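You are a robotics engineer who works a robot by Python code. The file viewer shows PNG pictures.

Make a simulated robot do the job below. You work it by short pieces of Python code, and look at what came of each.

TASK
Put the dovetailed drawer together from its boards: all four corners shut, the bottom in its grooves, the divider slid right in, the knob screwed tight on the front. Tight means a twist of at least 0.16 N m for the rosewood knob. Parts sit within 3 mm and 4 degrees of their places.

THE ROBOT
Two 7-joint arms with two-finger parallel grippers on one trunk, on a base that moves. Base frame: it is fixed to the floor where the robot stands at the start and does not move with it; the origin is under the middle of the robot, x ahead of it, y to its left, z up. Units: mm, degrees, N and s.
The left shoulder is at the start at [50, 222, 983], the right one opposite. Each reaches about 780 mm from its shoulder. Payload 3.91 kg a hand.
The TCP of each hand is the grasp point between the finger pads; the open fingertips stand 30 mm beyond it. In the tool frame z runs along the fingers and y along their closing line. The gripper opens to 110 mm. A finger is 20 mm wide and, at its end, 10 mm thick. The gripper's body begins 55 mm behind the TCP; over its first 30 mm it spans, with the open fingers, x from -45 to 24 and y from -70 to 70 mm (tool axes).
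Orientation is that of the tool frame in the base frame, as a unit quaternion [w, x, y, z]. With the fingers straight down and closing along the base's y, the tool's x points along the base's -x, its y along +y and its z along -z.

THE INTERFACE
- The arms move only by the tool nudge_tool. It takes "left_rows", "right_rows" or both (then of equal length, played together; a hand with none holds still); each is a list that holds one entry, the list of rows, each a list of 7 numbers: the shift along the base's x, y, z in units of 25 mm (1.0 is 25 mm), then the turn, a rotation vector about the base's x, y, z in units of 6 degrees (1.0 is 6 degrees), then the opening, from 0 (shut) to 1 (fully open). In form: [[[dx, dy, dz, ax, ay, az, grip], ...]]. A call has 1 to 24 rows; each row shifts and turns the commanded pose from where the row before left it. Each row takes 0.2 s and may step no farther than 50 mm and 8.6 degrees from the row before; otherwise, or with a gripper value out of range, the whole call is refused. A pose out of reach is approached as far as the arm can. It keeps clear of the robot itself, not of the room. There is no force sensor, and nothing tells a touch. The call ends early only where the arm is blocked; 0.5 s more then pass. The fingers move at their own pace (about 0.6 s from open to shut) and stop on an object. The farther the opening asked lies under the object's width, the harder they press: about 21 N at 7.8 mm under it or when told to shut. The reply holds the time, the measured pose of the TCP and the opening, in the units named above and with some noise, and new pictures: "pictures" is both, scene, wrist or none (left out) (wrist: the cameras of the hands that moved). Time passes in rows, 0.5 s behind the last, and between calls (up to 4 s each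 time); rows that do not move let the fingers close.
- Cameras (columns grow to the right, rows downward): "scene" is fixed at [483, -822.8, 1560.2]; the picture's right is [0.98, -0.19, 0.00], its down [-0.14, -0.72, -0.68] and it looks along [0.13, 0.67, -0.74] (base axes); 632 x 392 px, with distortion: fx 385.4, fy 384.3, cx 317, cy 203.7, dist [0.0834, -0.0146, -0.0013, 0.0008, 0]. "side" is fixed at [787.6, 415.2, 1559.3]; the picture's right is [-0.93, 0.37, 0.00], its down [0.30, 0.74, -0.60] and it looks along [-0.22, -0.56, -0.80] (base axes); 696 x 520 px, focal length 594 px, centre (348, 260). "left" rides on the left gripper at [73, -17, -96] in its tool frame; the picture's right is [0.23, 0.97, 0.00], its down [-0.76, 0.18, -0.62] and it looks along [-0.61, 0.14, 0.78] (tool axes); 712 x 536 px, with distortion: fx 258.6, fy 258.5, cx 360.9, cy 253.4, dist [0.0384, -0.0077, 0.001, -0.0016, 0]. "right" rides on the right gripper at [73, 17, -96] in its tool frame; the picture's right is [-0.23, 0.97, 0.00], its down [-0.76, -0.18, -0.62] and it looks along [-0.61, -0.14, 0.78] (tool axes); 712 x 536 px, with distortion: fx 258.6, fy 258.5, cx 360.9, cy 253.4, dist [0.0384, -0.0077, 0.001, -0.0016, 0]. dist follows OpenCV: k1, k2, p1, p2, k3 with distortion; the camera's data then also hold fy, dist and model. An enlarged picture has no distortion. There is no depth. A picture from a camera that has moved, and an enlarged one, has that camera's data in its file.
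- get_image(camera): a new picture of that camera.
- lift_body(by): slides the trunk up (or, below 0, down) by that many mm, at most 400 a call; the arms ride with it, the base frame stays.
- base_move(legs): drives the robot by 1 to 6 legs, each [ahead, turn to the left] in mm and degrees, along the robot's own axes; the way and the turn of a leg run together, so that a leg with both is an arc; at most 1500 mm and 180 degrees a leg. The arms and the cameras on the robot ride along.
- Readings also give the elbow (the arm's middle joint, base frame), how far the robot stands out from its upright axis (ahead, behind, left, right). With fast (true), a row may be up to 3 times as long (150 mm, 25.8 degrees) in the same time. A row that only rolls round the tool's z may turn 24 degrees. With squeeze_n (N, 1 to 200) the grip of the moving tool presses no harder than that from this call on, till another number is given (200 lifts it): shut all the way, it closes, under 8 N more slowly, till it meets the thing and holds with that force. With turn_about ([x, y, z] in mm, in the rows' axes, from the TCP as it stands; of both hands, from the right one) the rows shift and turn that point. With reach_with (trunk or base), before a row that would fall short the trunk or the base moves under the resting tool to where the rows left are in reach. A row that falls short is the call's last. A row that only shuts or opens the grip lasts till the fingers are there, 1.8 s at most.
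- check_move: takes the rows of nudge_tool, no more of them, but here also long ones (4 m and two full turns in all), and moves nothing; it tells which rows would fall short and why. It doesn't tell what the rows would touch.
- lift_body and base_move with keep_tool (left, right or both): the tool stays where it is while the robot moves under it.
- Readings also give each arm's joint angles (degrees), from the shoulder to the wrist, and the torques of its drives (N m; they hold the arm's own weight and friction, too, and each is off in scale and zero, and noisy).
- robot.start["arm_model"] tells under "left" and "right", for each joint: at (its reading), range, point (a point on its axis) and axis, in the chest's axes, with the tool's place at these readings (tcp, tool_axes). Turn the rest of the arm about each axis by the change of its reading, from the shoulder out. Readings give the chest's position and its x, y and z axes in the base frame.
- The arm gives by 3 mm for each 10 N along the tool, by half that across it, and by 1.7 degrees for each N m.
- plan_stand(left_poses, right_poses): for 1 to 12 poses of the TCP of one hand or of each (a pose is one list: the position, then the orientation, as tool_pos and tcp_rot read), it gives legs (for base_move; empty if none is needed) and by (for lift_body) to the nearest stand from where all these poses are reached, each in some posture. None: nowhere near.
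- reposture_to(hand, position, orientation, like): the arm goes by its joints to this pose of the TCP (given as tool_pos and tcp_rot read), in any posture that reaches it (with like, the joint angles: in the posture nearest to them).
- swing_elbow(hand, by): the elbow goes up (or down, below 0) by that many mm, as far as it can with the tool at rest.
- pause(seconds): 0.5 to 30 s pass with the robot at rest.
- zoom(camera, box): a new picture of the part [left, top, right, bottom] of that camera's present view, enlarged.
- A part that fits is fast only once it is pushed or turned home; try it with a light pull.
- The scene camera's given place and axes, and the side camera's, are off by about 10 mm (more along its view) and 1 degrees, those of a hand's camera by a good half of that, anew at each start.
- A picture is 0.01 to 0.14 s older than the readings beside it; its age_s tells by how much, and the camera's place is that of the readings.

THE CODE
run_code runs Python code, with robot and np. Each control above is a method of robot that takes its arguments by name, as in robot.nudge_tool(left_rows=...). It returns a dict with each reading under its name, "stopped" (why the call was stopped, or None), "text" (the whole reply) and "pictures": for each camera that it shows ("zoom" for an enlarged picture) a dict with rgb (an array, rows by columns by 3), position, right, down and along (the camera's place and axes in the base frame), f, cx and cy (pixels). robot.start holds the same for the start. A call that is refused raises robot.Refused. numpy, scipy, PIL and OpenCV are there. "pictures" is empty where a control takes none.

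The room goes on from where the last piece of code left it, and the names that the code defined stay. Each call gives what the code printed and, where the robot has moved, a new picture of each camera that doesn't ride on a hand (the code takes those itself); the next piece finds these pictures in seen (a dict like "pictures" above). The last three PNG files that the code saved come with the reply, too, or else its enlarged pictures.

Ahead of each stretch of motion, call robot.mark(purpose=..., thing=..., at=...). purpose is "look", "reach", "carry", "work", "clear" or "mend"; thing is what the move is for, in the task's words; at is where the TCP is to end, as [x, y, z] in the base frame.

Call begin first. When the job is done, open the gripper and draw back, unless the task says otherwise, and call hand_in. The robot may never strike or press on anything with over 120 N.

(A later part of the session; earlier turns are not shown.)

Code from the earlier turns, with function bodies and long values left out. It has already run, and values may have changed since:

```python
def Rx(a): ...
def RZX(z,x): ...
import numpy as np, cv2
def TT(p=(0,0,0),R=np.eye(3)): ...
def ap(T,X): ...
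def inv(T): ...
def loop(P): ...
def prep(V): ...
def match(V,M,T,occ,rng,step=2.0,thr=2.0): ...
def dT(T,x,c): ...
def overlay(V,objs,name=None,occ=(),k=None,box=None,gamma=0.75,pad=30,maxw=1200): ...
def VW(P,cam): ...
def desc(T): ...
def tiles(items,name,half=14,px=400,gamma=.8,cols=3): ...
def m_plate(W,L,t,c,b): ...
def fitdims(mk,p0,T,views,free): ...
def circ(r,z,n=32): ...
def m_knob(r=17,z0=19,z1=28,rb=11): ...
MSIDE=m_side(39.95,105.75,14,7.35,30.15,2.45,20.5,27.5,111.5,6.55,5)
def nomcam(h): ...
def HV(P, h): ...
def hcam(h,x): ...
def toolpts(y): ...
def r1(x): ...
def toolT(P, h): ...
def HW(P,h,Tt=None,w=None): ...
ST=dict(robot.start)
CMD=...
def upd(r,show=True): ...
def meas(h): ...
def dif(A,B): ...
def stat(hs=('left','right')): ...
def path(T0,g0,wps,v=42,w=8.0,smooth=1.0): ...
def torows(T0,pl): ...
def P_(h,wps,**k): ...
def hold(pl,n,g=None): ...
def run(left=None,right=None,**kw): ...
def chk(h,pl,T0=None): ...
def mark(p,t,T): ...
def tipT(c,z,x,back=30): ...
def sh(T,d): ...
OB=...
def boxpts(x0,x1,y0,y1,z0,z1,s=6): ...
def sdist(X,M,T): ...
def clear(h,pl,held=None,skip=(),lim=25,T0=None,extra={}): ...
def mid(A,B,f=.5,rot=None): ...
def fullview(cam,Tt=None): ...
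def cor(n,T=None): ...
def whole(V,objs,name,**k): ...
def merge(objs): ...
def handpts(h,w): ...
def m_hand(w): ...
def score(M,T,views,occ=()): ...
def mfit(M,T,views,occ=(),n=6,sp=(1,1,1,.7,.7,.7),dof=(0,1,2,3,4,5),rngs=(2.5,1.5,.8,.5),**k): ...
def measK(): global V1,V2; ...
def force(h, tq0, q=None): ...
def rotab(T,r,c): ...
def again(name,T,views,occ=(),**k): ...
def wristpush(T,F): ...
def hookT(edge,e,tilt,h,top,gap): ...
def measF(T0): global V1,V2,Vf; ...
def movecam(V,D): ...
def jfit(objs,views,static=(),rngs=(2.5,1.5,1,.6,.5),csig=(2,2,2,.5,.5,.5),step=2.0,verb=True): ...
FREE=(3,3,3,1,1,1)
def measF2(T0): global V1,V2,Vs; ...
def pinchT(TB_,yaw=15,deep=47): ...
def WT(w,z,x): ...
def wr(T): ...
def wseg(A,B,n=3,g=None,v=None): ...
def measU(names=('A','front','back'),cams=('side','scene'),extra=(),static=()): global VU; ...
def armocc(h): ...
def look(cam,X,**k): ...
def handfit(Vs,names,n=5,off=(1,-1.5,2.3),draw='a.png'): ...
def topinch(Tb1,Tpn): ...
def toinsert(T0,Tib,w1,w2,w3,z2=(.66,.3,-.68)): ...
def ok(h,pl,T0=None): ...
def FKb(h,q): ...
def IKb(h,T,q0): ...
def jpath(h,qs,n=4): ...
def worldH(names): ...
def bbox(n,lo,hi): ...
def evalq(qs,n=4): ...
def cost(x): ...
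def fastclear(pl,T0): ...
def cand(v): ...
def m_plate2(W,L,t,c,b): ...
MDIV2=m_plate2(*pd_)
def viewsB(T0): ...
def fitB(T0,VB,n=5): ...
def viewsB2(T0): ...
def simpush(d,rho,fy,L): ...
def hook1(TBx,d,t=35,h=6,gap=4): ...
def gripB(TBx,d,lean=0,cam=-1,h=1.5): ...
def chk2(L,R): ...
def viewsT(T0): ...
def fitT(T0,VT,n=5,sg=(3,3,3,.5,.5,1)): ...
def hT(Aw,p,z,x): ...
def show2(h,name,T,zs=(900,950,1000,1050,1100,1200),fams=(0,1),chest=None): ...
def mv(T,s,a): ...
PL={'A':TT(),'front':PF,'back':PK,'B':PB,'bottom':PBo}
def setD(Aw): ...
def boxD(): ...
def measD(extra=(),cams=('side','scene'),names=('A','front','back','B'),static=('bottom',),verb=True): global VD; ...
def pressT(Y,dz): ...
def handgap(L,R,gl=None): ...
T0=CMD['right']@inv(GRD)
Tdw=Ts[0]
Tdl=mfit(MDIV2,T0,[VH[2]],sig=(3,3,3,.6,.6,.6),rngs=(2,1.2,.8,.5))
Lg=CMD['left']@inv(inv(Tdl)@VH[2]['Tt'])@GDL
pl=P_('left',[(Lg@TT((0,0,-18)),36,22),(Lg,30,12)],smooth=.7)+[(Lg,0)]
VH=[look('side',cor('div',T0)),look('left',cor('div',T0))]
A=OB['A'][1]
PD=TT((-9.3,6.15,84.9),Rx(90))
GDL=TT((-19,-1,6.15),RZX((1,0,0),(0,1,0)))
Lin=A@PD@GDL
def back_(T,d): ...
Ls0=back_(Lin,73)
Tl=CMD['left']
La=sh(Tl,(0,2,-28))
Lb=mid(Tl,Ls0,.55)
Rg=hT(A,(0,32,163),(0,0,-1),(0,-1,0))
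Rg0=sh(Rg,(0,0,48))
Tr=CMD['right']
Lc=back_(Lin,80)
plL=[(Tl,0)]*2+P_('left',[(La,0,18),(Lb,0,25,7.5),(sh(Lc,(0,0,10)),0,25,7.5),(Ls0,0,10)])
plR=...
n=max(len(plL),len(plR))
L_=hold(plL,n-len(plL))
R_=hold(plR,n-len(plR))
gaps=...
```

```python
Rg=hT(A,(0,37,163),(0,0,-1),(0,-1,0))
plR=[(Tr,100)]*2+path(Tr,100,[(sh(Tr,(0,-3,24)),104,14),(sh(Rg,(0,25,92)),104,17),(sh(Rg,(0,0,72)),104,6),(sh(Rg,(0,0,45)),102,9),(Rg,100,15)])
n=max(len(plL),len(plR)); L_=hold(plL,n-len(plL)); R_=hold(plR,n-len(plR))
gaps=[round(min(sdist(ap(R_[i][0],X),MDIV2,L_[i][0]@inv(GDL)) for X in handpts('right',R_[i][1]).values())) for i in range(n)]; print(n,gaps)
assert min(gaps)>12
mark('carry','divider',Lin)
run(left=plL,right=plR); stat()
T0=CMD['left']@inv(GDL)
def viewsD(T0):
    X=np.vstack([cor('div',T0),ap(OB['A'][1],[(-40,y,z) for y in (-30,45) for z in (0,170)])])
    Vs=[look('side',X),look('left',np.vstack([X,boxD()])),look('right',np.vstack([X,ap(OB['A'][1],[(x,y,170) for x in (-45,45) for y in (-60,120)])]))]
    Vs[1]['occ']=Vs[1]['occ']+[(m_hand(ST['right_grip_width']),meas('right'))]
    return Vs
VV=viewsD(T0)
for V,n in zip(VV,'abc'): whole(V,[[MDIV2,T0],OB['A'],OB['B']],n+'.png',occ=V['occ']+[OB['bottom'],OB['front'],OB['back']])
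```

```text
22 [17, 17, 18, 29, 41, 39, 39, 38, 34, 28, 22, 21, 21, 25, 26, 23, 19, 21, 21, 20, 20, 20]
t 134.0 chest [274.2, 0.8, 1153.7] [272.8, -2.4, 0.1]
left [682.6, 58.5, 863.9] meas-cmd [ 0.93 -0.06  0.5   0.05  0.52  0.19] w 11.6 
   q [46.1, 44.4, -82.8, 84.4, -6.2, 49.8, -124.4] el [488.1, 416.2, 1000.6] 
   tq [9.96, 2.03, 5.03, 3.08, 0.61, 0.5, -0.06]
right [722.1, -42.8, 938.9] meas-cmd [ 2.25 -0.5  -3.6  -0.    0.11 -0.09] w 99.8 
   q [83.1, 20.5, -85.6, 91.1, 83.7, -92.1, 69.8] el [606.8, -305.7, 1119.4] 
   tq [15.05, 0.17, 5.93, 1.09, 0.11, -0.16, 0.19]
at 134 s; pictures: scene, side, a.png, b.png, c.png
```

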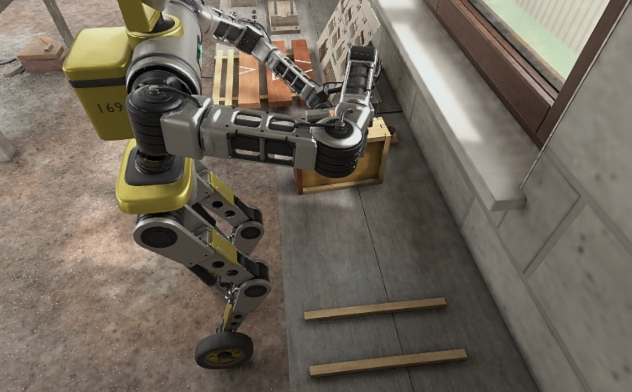

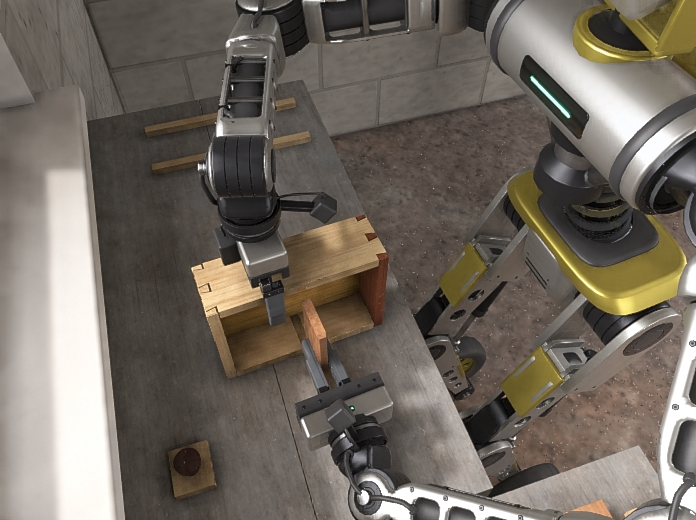

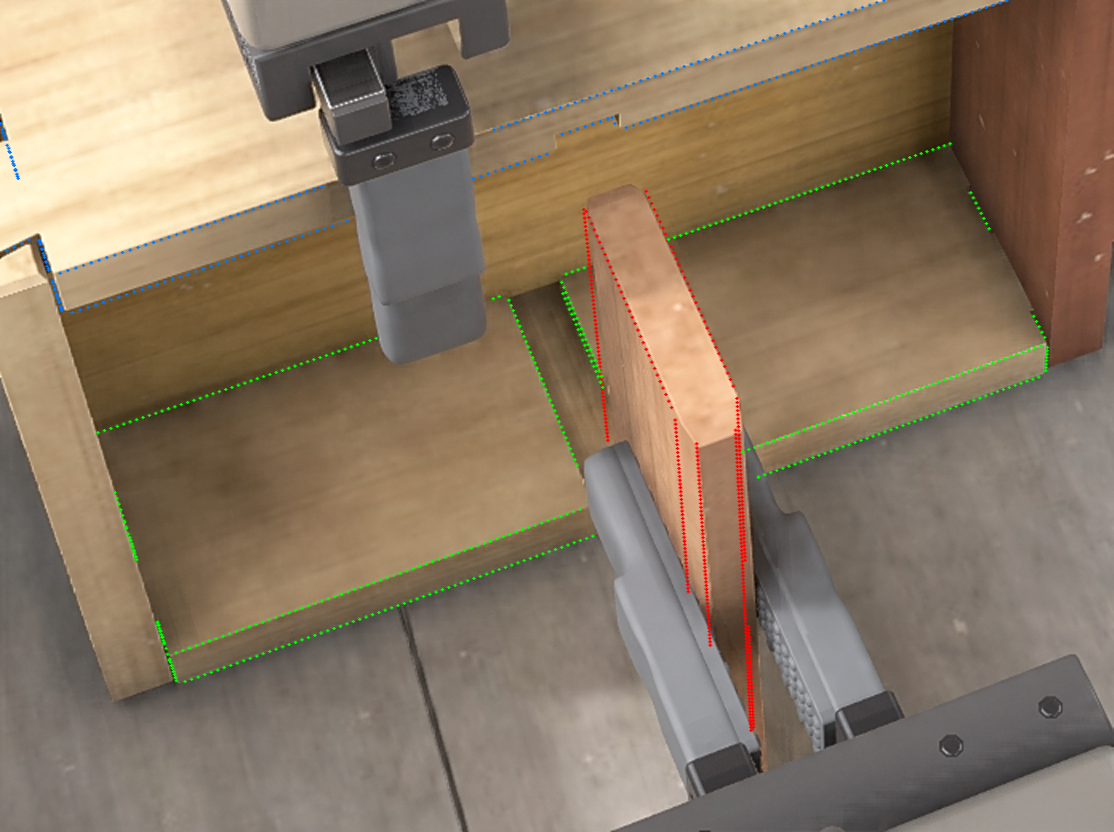

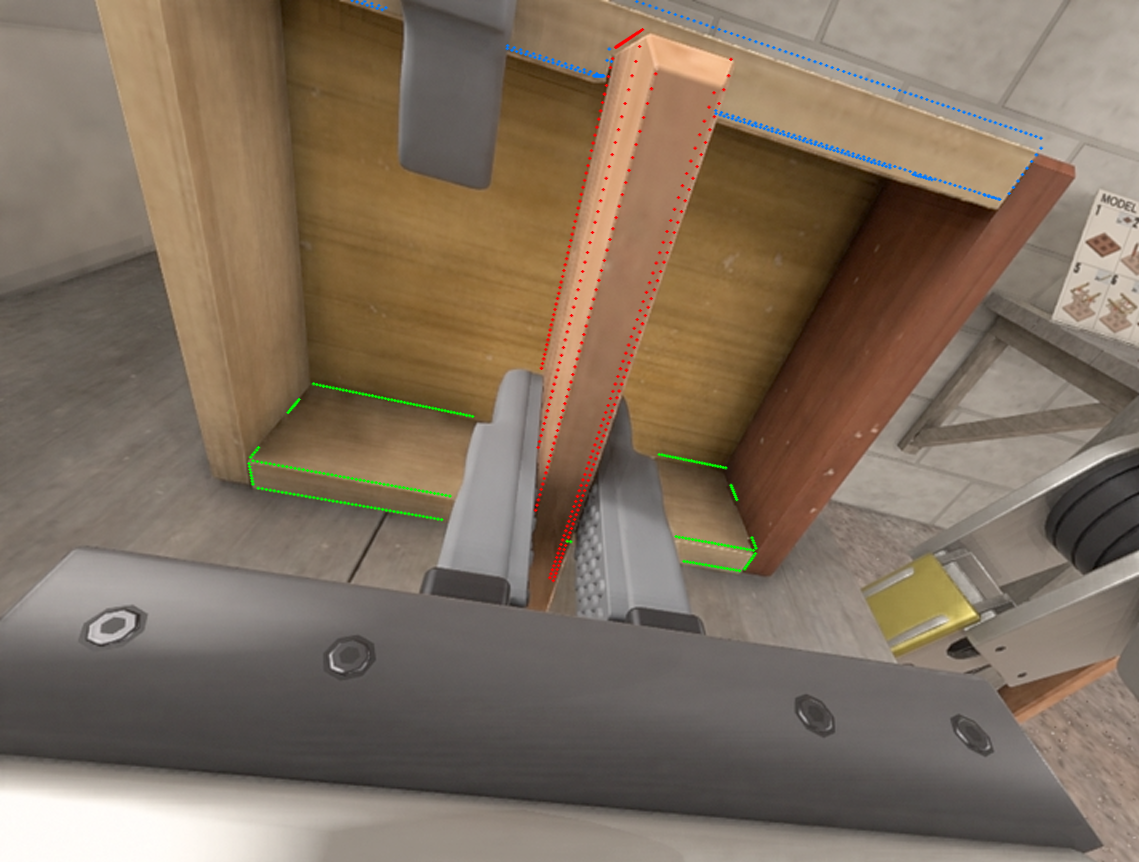

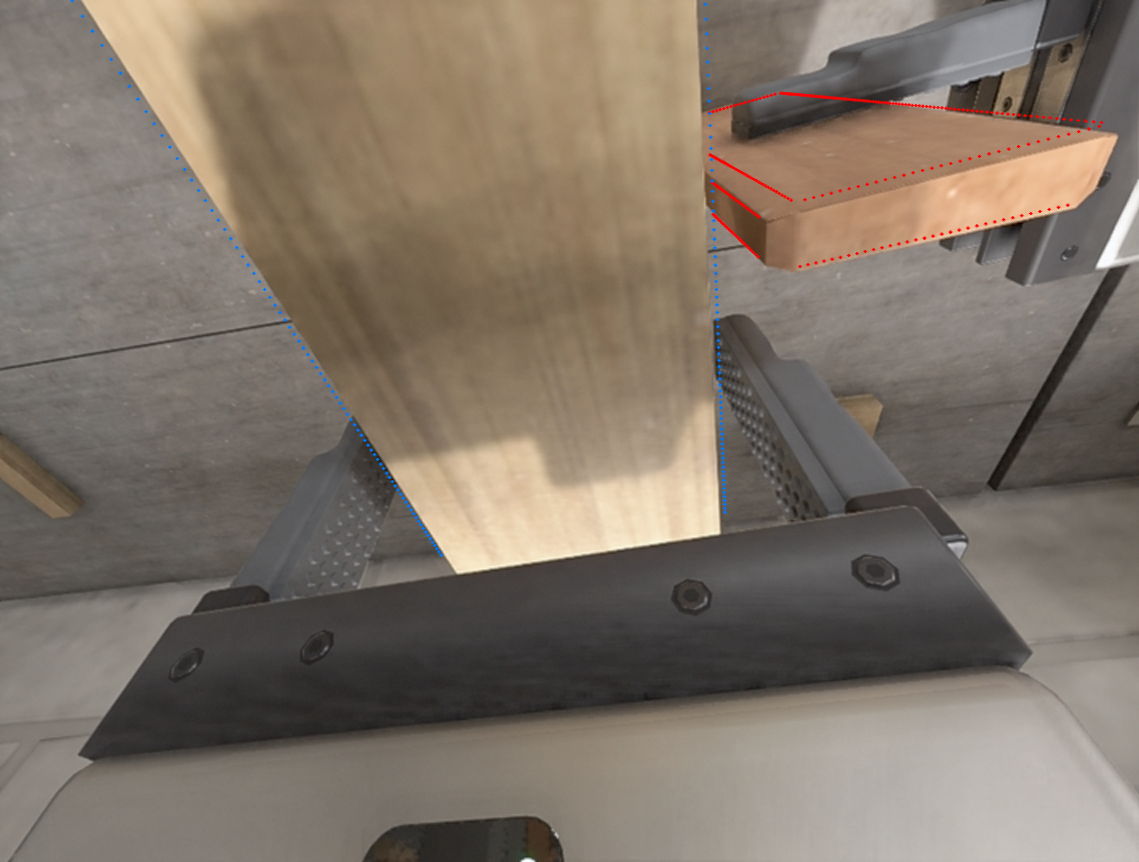

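```python
Tbr=mfit(MSIDE,OB['B'][1],[VV[2]],sig=(3,.1,3,.3,.3,1),dof=(0,1,2,5))
cur=inv(Tbr)@VV[2]['Tt']; want=inv(OB['B'][1])@Rg; d=dif(cur,want); print('right in B',d)
Rg2=rotab(sh(CMD['right'],-OB['B'][1][:3,0]*(d[0]+.5)),(0,0,d[5]),CMD['right'][:3,3]); print(dif(Rg2,CMD['right']))
assert abs(d[0])<4 and abs(d[5])<1.5
mark('reach','drawer',Rg2)
run(right=[(Rg2,92),(Rg2,0),(sh(Rg2,(0,0,-3)),0),(sh(Rg2,(0,0,-5.5)),0)]); stat()
tqR=np.array(ST['right_joint torques']); tqL=np.array(ST['left_joint torques'])
def fitDv(T0,n=4,free=True):
    global VV
    VV=viewsD(T0); out=[]; rng=np.random.default_rng(0)
    Mall=merge([[OB[k][0],inv(OB['A'][1])@OB[k][1]] for k in ('A','B','front','back')])
    Vsd=[look('side',boxD()),look('scene',boxD())]
    A1=mfit(Mall,OB['A'][1],Vsd,occ=[OB['bottom'],[MDIV2,T0]],dof=(0,1,5),n=3); Dd=A1@inv(OB['A'][1])
    for k in ('A','B','front','back','bottom'): OB[k][1]=Dd@OB[k][1]
    for i in range(n):
        Tb=dT(T0,np.r_[rng.normal(size=3)*(i>0)*.8,rng.normal(size=3)*(i>0)*.4],T0[:3,3])
        Ts,Vs,sc=jfit([[MDIV2,Tb,FREE]]+[[OB[k][0],OB[k][1],None] for k in ('A','B','front','back')],VV,static=[OB['bottom']],verb=False,rngs=(2,1.3,.8,.5))
        Ab=inv(OB['A'][1])@Ts[0]; E=[(30,73,6.15),(30,-73,6.15)]
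        print(round(sc),dif(Ab,PD),'lead(top,bot)',(ap(Ab,E)-ap(PD,E)).round(2).tolist()); out.append((sc,Ts[0],Vs))
    out.sort(key=lambda a:-a[0]); return out[0][1],out[0][2]
Tdm,Vs=fitDv(T0)
for V,n in zip(Vs,'abc'): whole(V,[[MDIV2,Tdm],OB['A'],OB['B']],n+'.png',occ=V['occ']+[OB['bottom'],OB['front'],OB['back']])
```

```text
mfit [0.87, 0.87, 0.87, 0.87, 0.86, 0.86] d [-0.52 -0.72 -2.49  0.    0.   -0.17] 2nd [-0.18 -0.    0.   -0.   -0.    0.  ]
right in B [ 0.18 -3.31  2.05 -0.12 -0.02  0.04]
[-0.01  0.68 -0.    0.   -0.    0.04]
t 135.5 chest [271.7, 0.2, 1153.5] [272.8, -2.5, 0.1]
left [682.2, 58.5, 864.3] meas-cmd [ 0.53 -0.06  0.9   0.11  0.34  0.02] w 11.6 
   q [46.1, 44.4, -82.8, 84.4, -6.2, 49.8, -124.4] el [488.1, 416.2, 1000.6] 
   tq [9.22, 1.46, 5.08, 2.69, 0.6, 0.5, -0.08]
right [722.3, -42.5, 938.2] meas-cmd [ 2.46 -0.88  1.2  -0.    0.11 -0.13] w 79.8 
   q [83.0, 20.2, -85.6, 90.7, 83.6, -92.1, 69.7] el [605.9, -306.0, 1118.2] 
   tq [10.39, -0.31, 3.18, 0.25, -0.15, 0.24, 0.12]
mfit [0.55, 0.55, 0.55] d [ 0.09 -0.07  0.    0.    0.   -0.16] 2nd [ 0. -0.  0. -0. -0.  0.]
1476 [-77.3   -0.97   1.06  -0.59   0.69  -0.47] lead(top,bot) [[-76.47, -0.47, 0.76], [-78.24, -1.96, 0.77]]
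1455 [-76.67  -0.86   1.27  -0.32   0.43  -0.36] lead(top,bot) [[-76.16, -0.64, 1.07], [-77.25, -1.46, 1.08]]
1397 [-80.17  -0.44   1.03   0.05   4.56  -0.46] lead(top,bot) [[-74.52, -0.77, -1.59], [-86.12, -0.6, -1.13]]
1474 [-78.4   -0.72   1.41  -0.35   1.84  -0.51] lead(top,bot) [[-76.12, -0.55, 0.45], [-80.81, -1.43, 0.52]]
at 136 s; pictures: scene, side, a.png, b.png, c.png
```

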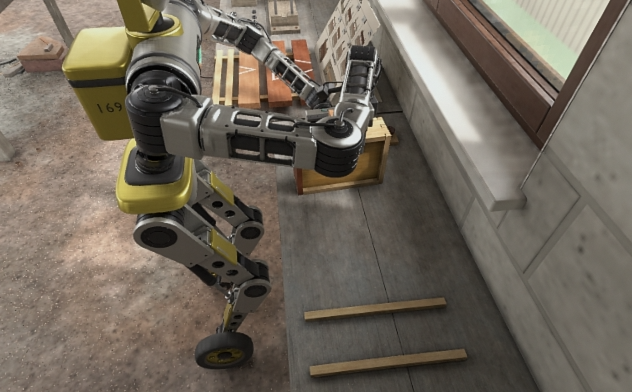

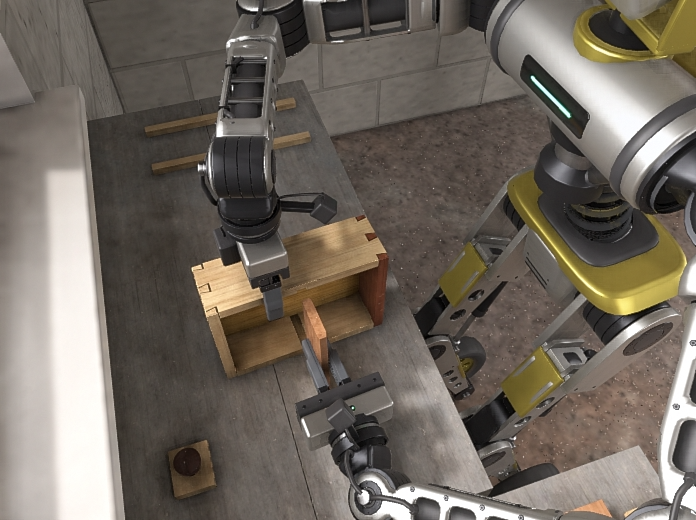

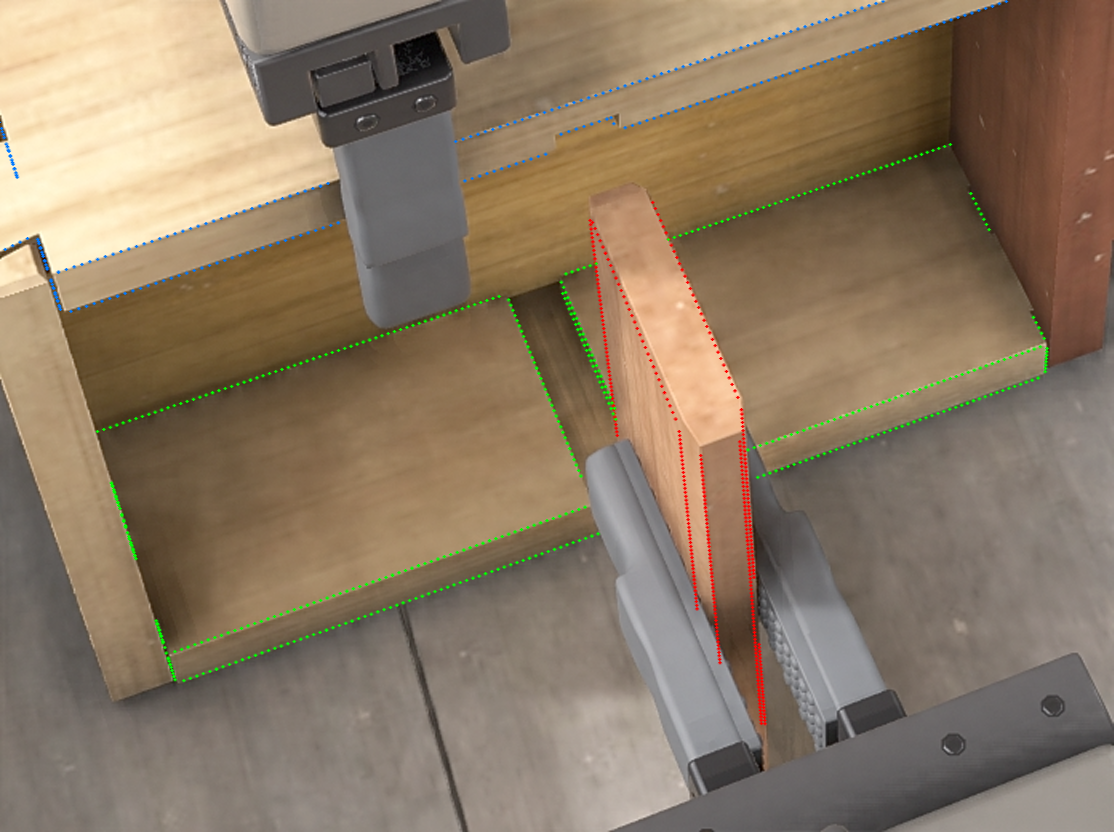

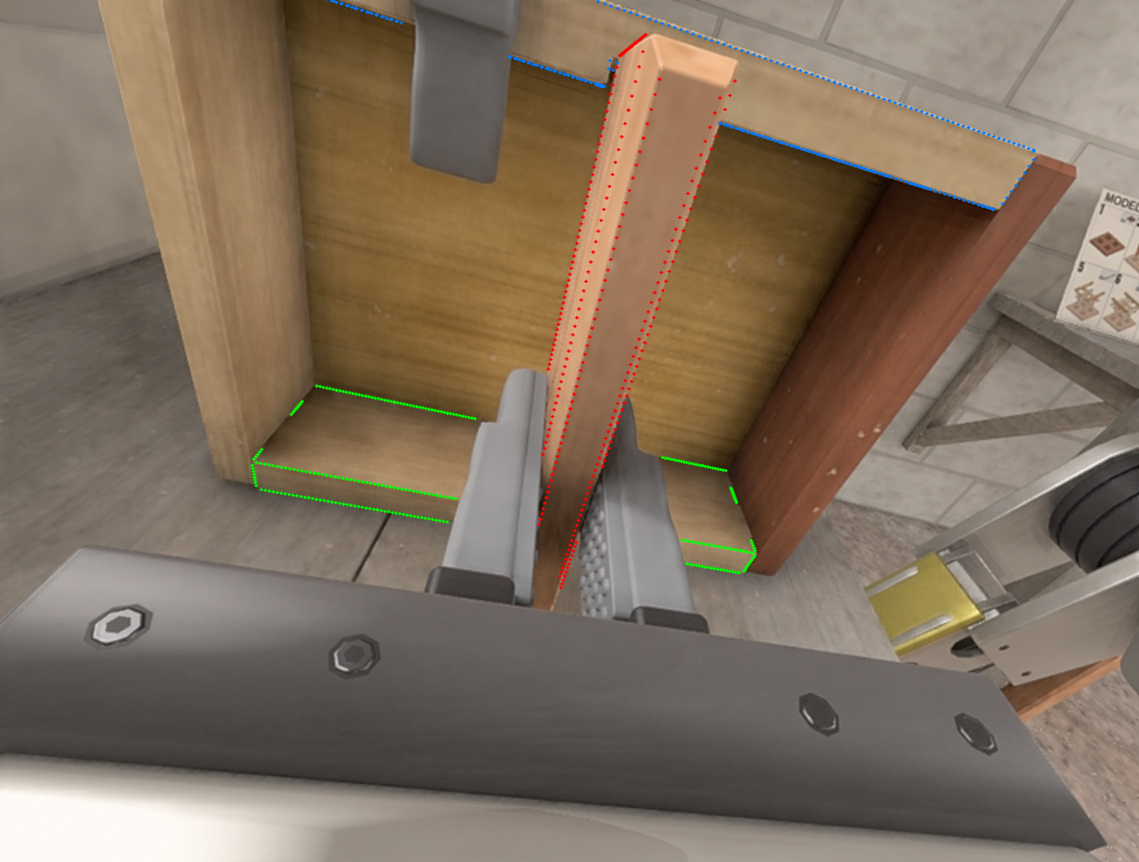

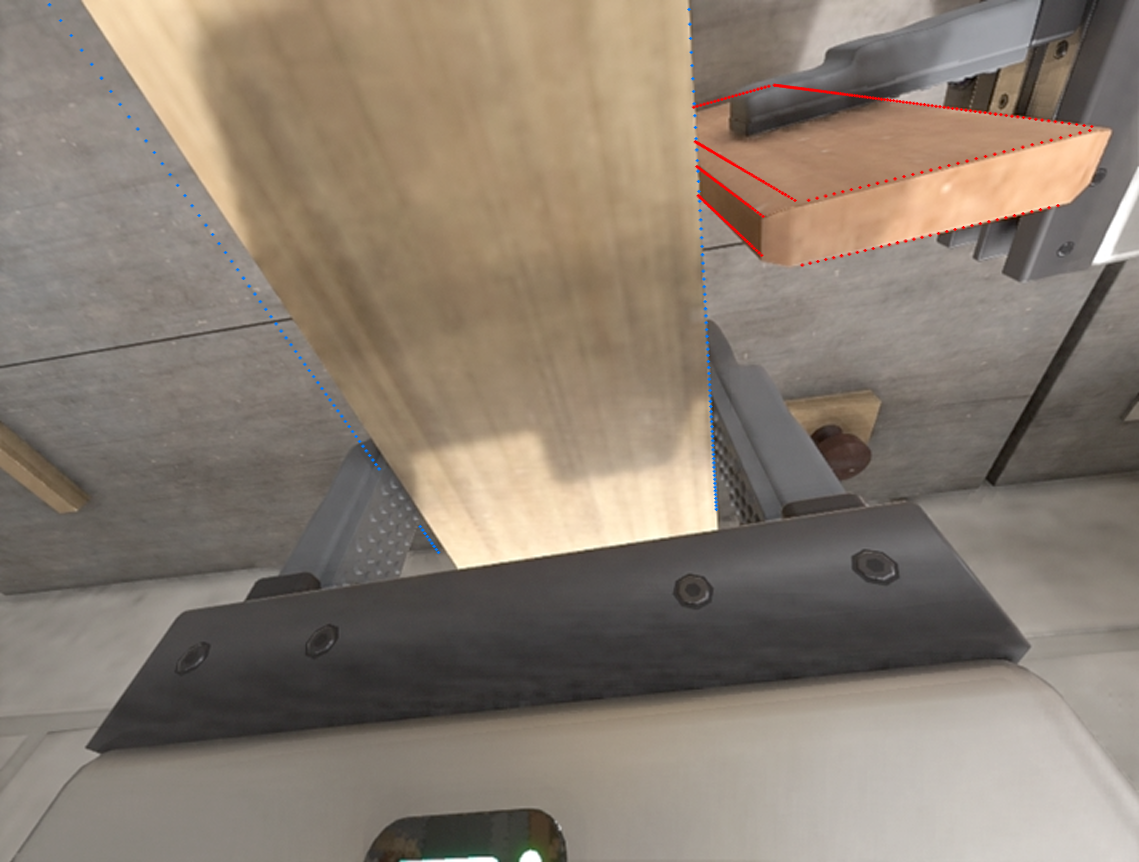

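```python
print(MDIV2.keys(),len(MDIV2['E']),type(MDIV2['E']))
E=[list(map(tuple,e)) for e in MDIV2['E']]
for sx in (-1,1):
    for sy in (-1,1):
        a,b=(30.3*sx,73.03*sy,2.28),(30.3*sx,73.03*sy,10.02); c,d=(25.3*sx,75.31*sy,0),(25.3*sx,75.31*sy,12.3)
        E+=[[a,b],[c,d],[a,c],[b,d]]
MDIV3=dict(MDIV2); MDIV3['E']=np.array(E) if isinstance(MDIV2['E'],np.ndarray) else E
for k in list(MDIV3):
    if k not in ('E','S'): print('extra key',k); MDIV3.pop(k)
def fitDv2(T0,VV,n=5,offL=(0.8,1.7,1.5),offR=(-1.5,-.5,2.6)):
    out=[]; rng=np.random.default_rng(0)
    for i in range(n):
        Tb=dT(T0,np.r_[rng.normal(size=3)*(i>0)*.6,rng.normal(size=3)*(i>0)*.3],T0[:3,3])
        W=[VV[0],movecam(VV[1],TT(offL)),movecam(VV[2],TT(offR))]
        Ts,Vs,sc=jfit([[MDIV3,Tb,FREE]]+[[OB[k][0],OB[k][1],None] for k in ('A','B','front','back')],W,static=[OB['bottom']],verb=(i==0),rngs=(1.6,1.1,.7,.5),csig=(1.5,1.5,1.5,.4,.4,.4))
        Ab=inv(OB['A'][1])@Ts[0]; E=[(30,73,6.15),(30,-73,6.15)]
        print(round(sc),dif(Ab,PD),'lead(top,bot)',(ap(Ab,E)-ap(PD,E)).round(2).tolist()); out.append((sc,Ts[0],Vs))
    out.sort(key=lambda a:-a[0]); return out[0][1],out[0][2]
Tdm,Vs=fitDv2(sh(T0,(0,1.5,.5)),VV)
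objs=[[MDIV3,Tdm],OB['A'],OB['B']]
tiles([(Vs[0],ap(Tdm,(10,75,6)),objs),(Vs[1],ap(Tdm,(-25,70,6)),objs),(Vs[2],ap(Tdm,(5,75,6)),objs)],'a.png',half=36,px=520)
whole(Vs[2],objs,'b.png',occ=Vs[2]['occ'])
```

```text
dict_keys(['E', 'S']) 12 <class 'numpy.ndarray'>
jfit score 1572 med 0.136 [('side', 0, 251), ('left', 0, 347), ('left', 1, 314), ('left', 2, 356), ('left', 3, 388), ('left', 4, 368), ('right', 0, 368), ('right', 2, 173)]
   d [-0.95  1.63  0.85  0.62  0.66 -0.27] sd [0.14 0.38 0.17 0.29 0.11 0.1 ]
   d [-0.6  -1.37  0.2  -0.15  0.35 -0.17] sd [0.11 0.04 0.09 0.04 0.03 0.04]
   d [-0.98 -0.25  0.57  0.03 -0.15 -0.03] sd [0.21 0.08 0.18 0.2  0.12 0.09]
1572 [-76.2   -1.24   1.28  -0.65   0.62  -0.11] lead(top,bot) [[-75.41, -0.46, 1.01], [-77.01, -2.13, 1.03]]
1526 [-76.37  -1.04   1.36  -0.4    0.61  -0.18] lead(top,bot) [[-75.62, -0.62, 1.08], [-77.17, -1.65, 1.09]]
1450 [-76.72  -1.1    0.01  -0.36   1.19   0.63] lead(top,bot) [[-75.14, -0.31, -0.6], [-78.17, -1.24, -0.56]]
1535 [-76.1   -1.16   1.33  -0.55   0.47  -0.15] lead(top,bot) [[-75.51, -0.54, 1.14], [-76.72, -1.94, 1.15]]
1526 [-76.63  -0.96   1.35  -0.32   0.73  -0.21] lead(top,bot) [[-75.72, -0.66, 0.99], [-77.59, -1.48, 1.0]]
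at 136 s; pictures: a.png, b.png
```

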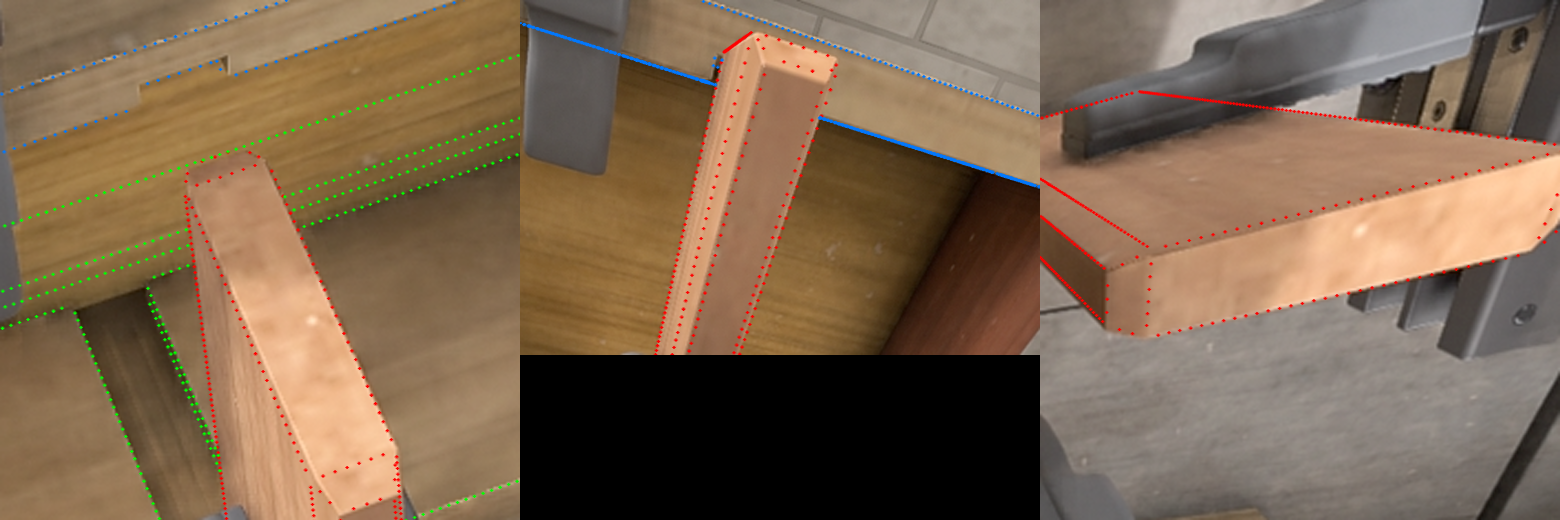

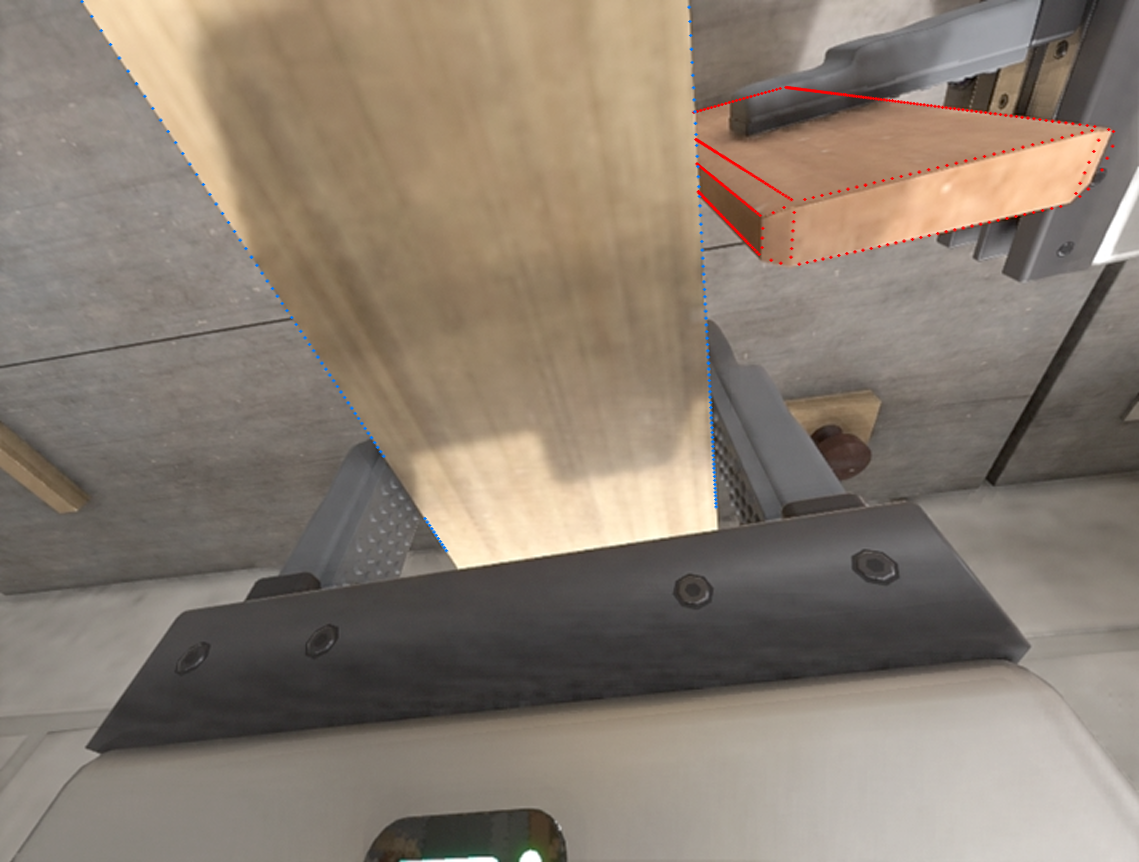

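```python
A=OB['A'][1]
Tdm=dT(Tdm,np.r_[0,0,0,0,0,0.],Tdm[:3,3])
GDL=inv(Tdm)@CMD['left']
Lin=A@sh(PD,(0,-.1,0))@GDL
print(dif(back_(Lin,76.2),CMD['left']))
pl=P_('left',[(back_(Lin,66),0,5,1),(back_(Lin,50),0,5,1)],smooth=.5)
print(len(pl),ok('left',pl))
mark('work','divider',Lin)
run(left=pl); stat(); print(force('left',tqL),force('right',tqR))
T0=CMD['left']@inv(GDL); VV=viewsD(T0)
Tdm,Vs=fitDv2(T0,VV,3)
objs=[[MDIV3,Tdm],OB['A'],OB['B']]
whole(Vs[0],objs,'a.png',occ=Vs[0]['occ']+[OB['bottom']]); whole(Vs[1],objs,'b.png',occ=Vs[1]['occ']+[OB['bottom']])
```

```text
[ 1.13 -0.02 -1.51 -0.62 -0.66  0.11]
7 ok
t 137.1 chest [271.7, -1.1, 1156.5] [272.8, -2.4, 0.1]
left [682.4, 34.7, 863.3] meas-cmd [-0.64  2.36  1.41 -0.12  0.02 -0.15] w 11.6 
   q [45.8, 40.5, -83.1, 82.8, -5.8, 48.0, -126.4] el [495.4, 401.4, 992.5] 
   tq [9.62, 0.72, 4.3, 2.37, 0.22, 0.18, -0.02]
right [722.2, -42.4, 938.2] meas-cmd [ 2.36 -0.78  1.2  -0.    0.11 -0.13] w 79.8 
   q [82.7, 20.2, -85.8, 90.6, 83.3, -91.8, 69.7] el [606.5, -307.3, 1118.7] 
   tq [10.87, 0.04, 3.16, 0.39, -0.02, 0.34, 0.11]
[ 2.48 -2.49 -1.48  0.39  0.07 -0.56] [-0.84 -1.26  0.8   0.35 -0.08  0.01]
jfit score 1435 med 0.129 [('side', 0, 223), ('left', 0, 356), ('left', 1, 304), ('left', 2, 319), ('left', 3, 397), ('left', 4, 366), ('right', 0, 204), ('right', 2, 173)]
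   d [ 0.26  4.82 -0.67 -0.31 -0.12 -0.99] sd [0.19 0.71 0.18 0.32 0.12 0.14]
   d [-0.99 -1.   -0.   -0.13  0.45 -0.34] sd [0.11 0.04 0.09 0.05 0.03 0.04]
   d [-1.   -0.41  0.91  0.74 -0.15 -0.03] sd [0.19 0.09 0.24 0.33 0.14 0.1 ]
1435 [-54.71   0.2   -0.66   0.12  -0.31  -0.99] lead(top,bot) [[-55.22, -0.47, -0.51], [-54.42, -0.17, -0.51]]
1438 [-54.7    0.21  -0.67   0.1   -0.35  -1.01] lead(top,bot) [[-55.26, -0.44, -0.5], [-54.36, -0.2, -0.5]]
1090 [-47.73  -1.89  -0.6   -0.29  -2.52  -0.03] lead(top,bot) [[-50.98, -1.54, 0.68], [-44.55, -2.28, 0.82]]
at 137 s; pictures: scene, side, a.png, b.png
```

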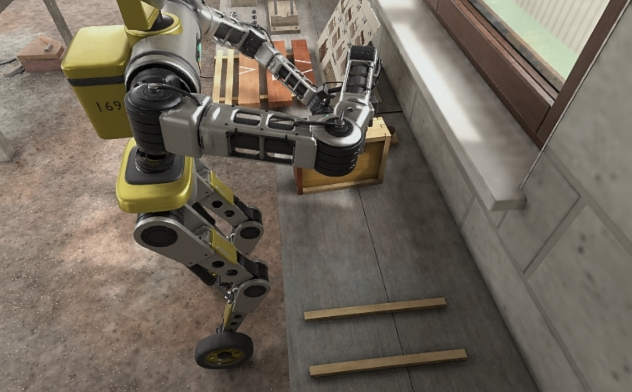

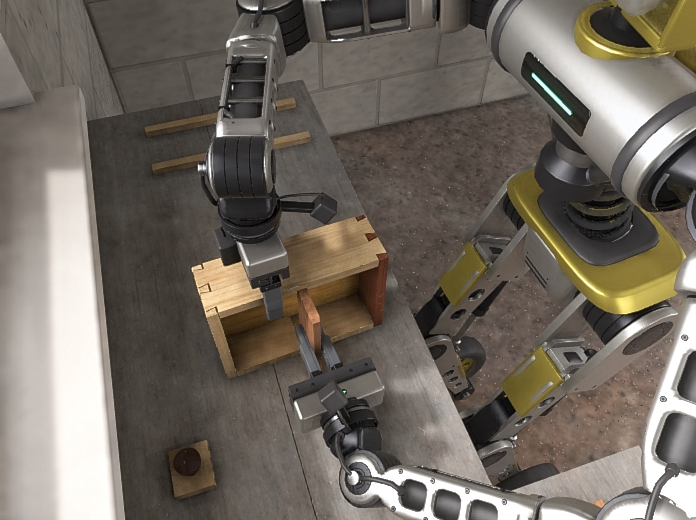

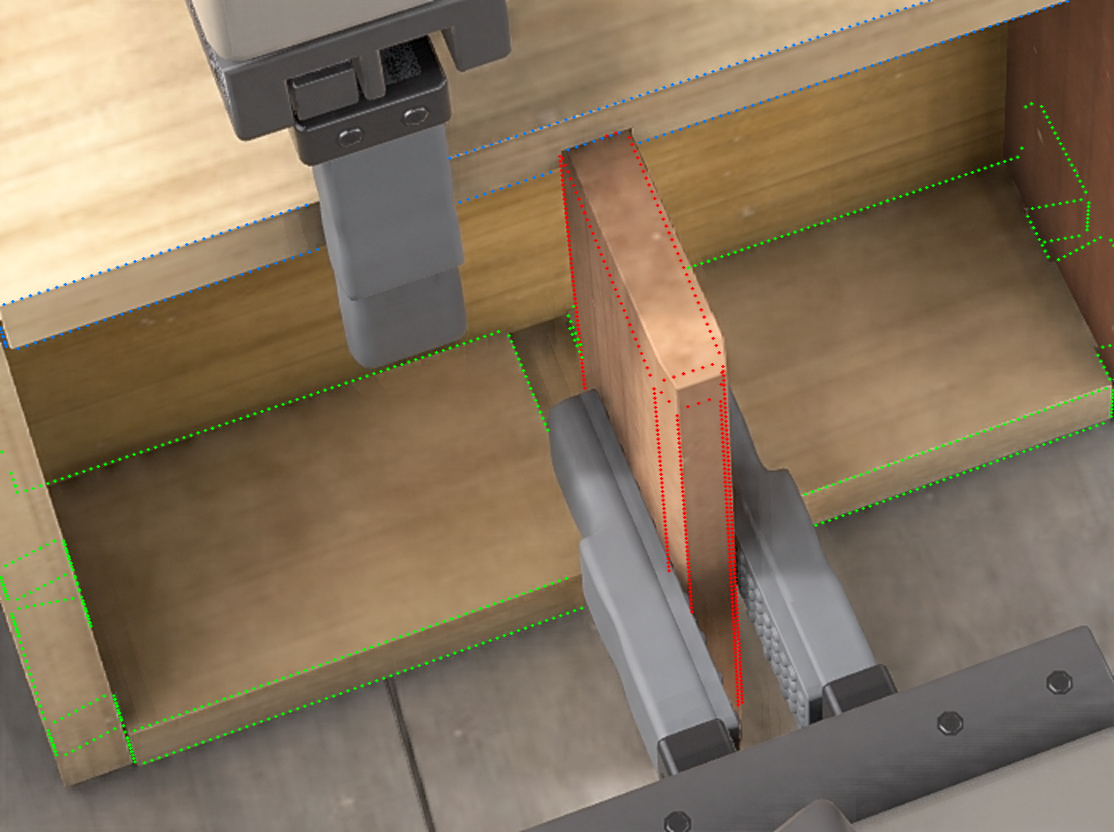

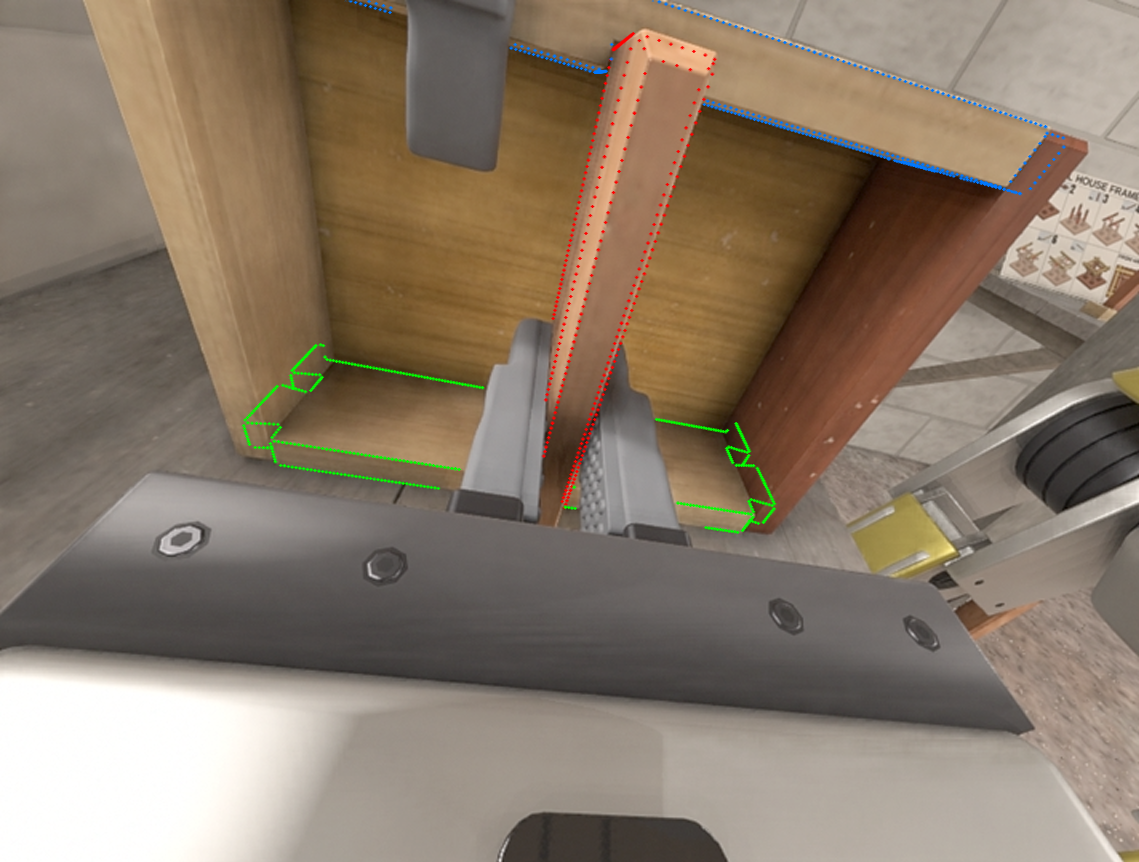

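```python
Lin=rotab(sh(Lin,(0,0,.5)),(0,0,.6),ap(Tdm,(30,0,6))-A[:3,0]*(-50))
print(dif(back_(Lin,50),CMD['left']))
pl=P_('left',[(back_(Lin,44),0,4,1),(back_(Lin,26),0,7,1)],smooth=.5)
print(len(pl),ok('left',pl))
run(left=pl); stat(); print(force('left',tqL),force('right',tqR))
T0=A@sh(PD,(-30,0,0)); VV=viewsD(T0)
Tdm,Vs=fitDv2(T0,VV,3)
objs=[[MDIV3,Tdm],OB['A'],OB['B']]
whole(Vs[0],objs,'a.png',occ=Vs[0]['occ']+[OB['bottom'],OB['front'],OB['back']])
```

```text
[-0.43  0.    0.5   0.   -0.    0.6 ]
5 ok
t 138.5 chest [271.8, -1.2, 1156.5] [272.8, -2.5, 0.1]
left [682.1, 9.9, 862.1] meas-cmd [-0.72  1.56 -0.29  0.05  0.2  -0.34] w 11.6 
   q [45.5, 37.6, -82.8, 83.1, -6.3, 44.5, -126.1] el [499.7, 388.2, 982.7] 
   tq [10.17, 0.45, 4.97, 3.28, 0.43, 0.47, -0.1]
right [722.3, -42.4, 938.2] meas-cmd [ 2.46 -0.78  1.2  -0.    0.11 -0.13] w 79.8 
   q [82.7, 20.2, -85.8, 90.6, 83.3, -91.8, 69.7] el [606.3, -308.5, 1120.9] 
   tq [11.2, 0.03, 3.1, 0.41, -0.12, 0.26, 0.15]
[ 0.67 -2.36  1.46  0.5  -0.   -0.25] [-0.98 -1.19  1.25  0.23 -0.18 -0.03]
jfit score 949 med 0.119 [('side', 0, 185), ('left', 0, 346), ('left', 1, 111), ('left', 2, 240), ('left', 3, 335), ('left', 4, 177), ('right', 0, 200), ('right', 2, 173)]
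   d [ 0.62  2.65 -0.2   2.24 -1.28 -0.38] sd [0.23 0.82 0.22 0.48 0.15 0.18]
   d [-1.08  0.23  1.34  0.56 -0.52 -0.22] sd [0.11 0.1  0.09 0.08 0.06 0.05]
   d [-1.51 -0.44  0.83  0.78 -0.01 -0.05] sd [0.2  0.07 0.22 0.38 0.16 0.09]
949 [-32.6    0.64  -0.06   1.3    2.23  -0.38] lead(top,bot) [[-29.83, -1.21, -1.44], [-35.51, 2.12, -1.3]]
913 [-32.8    0.7   -0.54   0.94   1.59  -0.18] lead(top,bot) [[-30.8, -0.59, -1.51], [-34.86, 1.83, -1.43]]
781 [-27.7   -1.53   0.9    0.04  -1.89  -1.94] lead(top,bot) [[-30.35, -2.55, 1.84], [-25.53, -2.54, 1.92]]
at 138 s; pictures: scene, side, a.png
```

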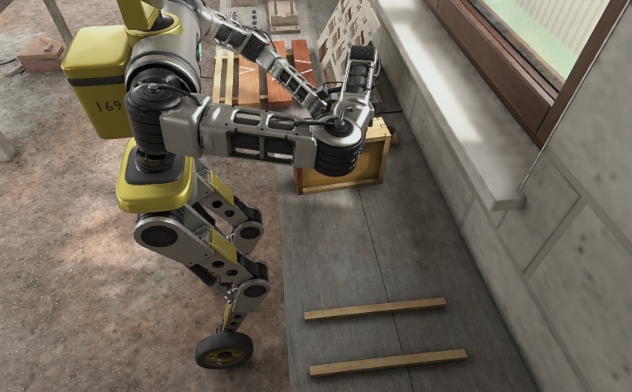

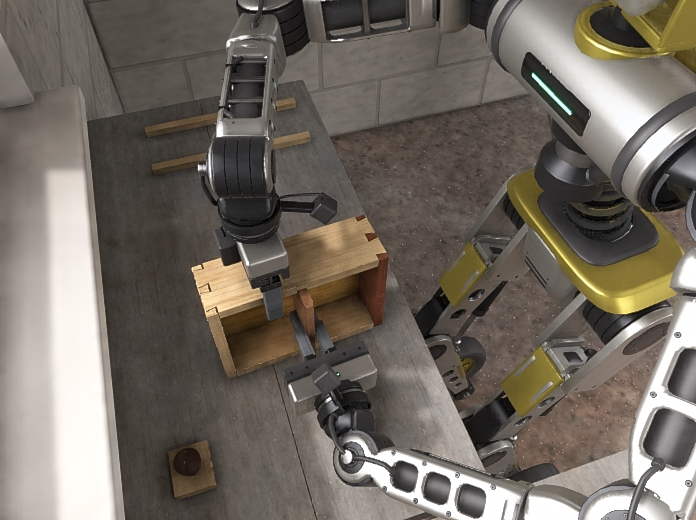

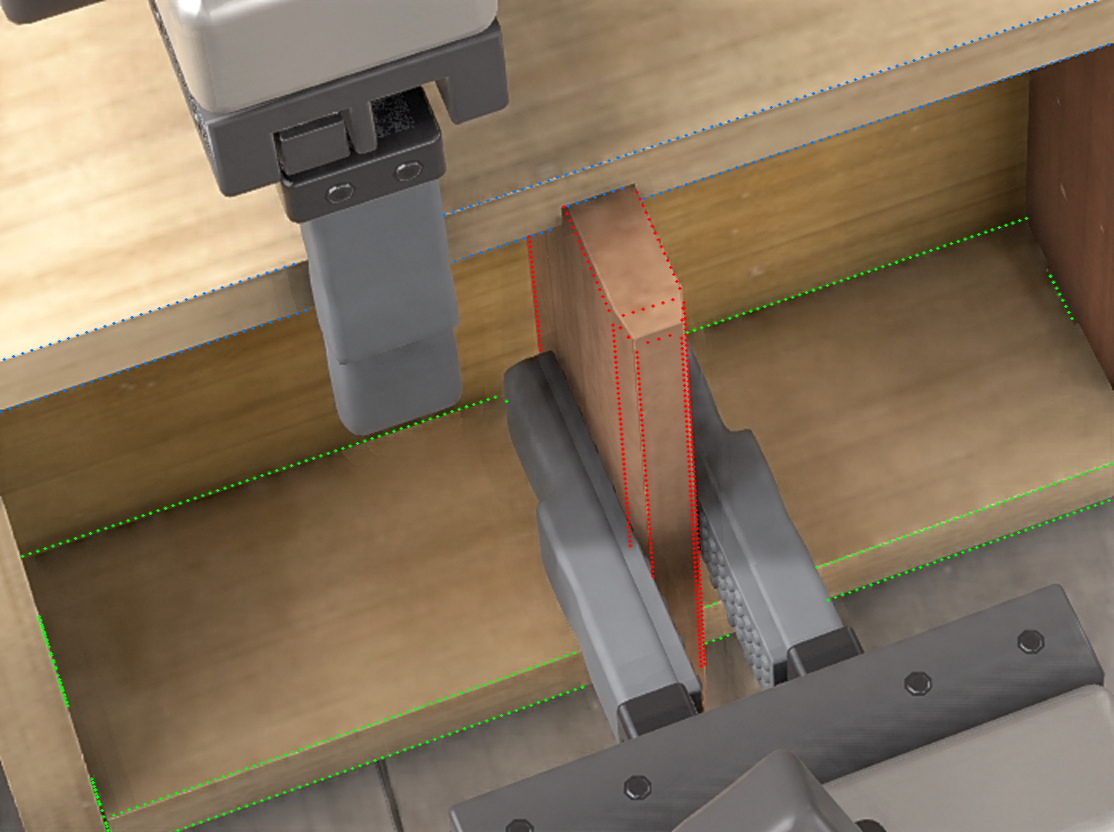

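```python
pl=P_('left',[(back_(Lin,2),0,9,1),(back_(Lin,-8),0,4,1)],smooth=.5)
print(len(pl),ok('left',pl))
run(left=pl); stat(); print(force('left',tqL),force('right',tqR))
T0=A@PD; VV=viewsD(T0)
Z1=look('side',ap(A,[(x,y,z) for x in (-50,-20) for y in (-25,25) for z in (140,172)]))
whole(Z1,[],'a.png'); whole(VV[1],[],'b.png'); whole(VV[0],[[MDIV3,T0],OB['A'],OB['B']],'c.png',occ=VV[0]['occ']+[OB['bottom'],OB['front'],OB['back']])
```

```text
6 ok
t 140.0 chest [271.7, 0.4, 1157.1] [272.9, -2.4, 0.1]
left [683.7, -19.4, 862.6] meas-cmd [0.58 6.26 0.21 0.27 0.32 0.23] w 11.6 
   q [45.5, 33.8, -82.8, 82.6, -7.3, 40.8, -125.3] el [508.8, 370.5, 979.7] 
   tq [10.47, -4.38, 4.17, 4.69, 0.29, -0.03, -0.09]
right [723.1, -42.9, 937.9] meas-cmd [ 3.26 -1.28  0.9   0.   -0.    0.33] w 79.8 
   q [82.7, 20.5, -85.8, 90.7, 83.3, -91.8, 69.0] el [606.3, -306.2, 1122.0] 
   tq [10.42, -1.51, 3.78, 1.39, 0.49, 1.0, 0.43]
[  2.72 -14.28   0.13   0.76   0.03  -0.34] [-4.17  1.72  0.78  0.59 -0.45 -0.31]
at 140 s; pictures: scene, side, a.png, b.png, c.png
```

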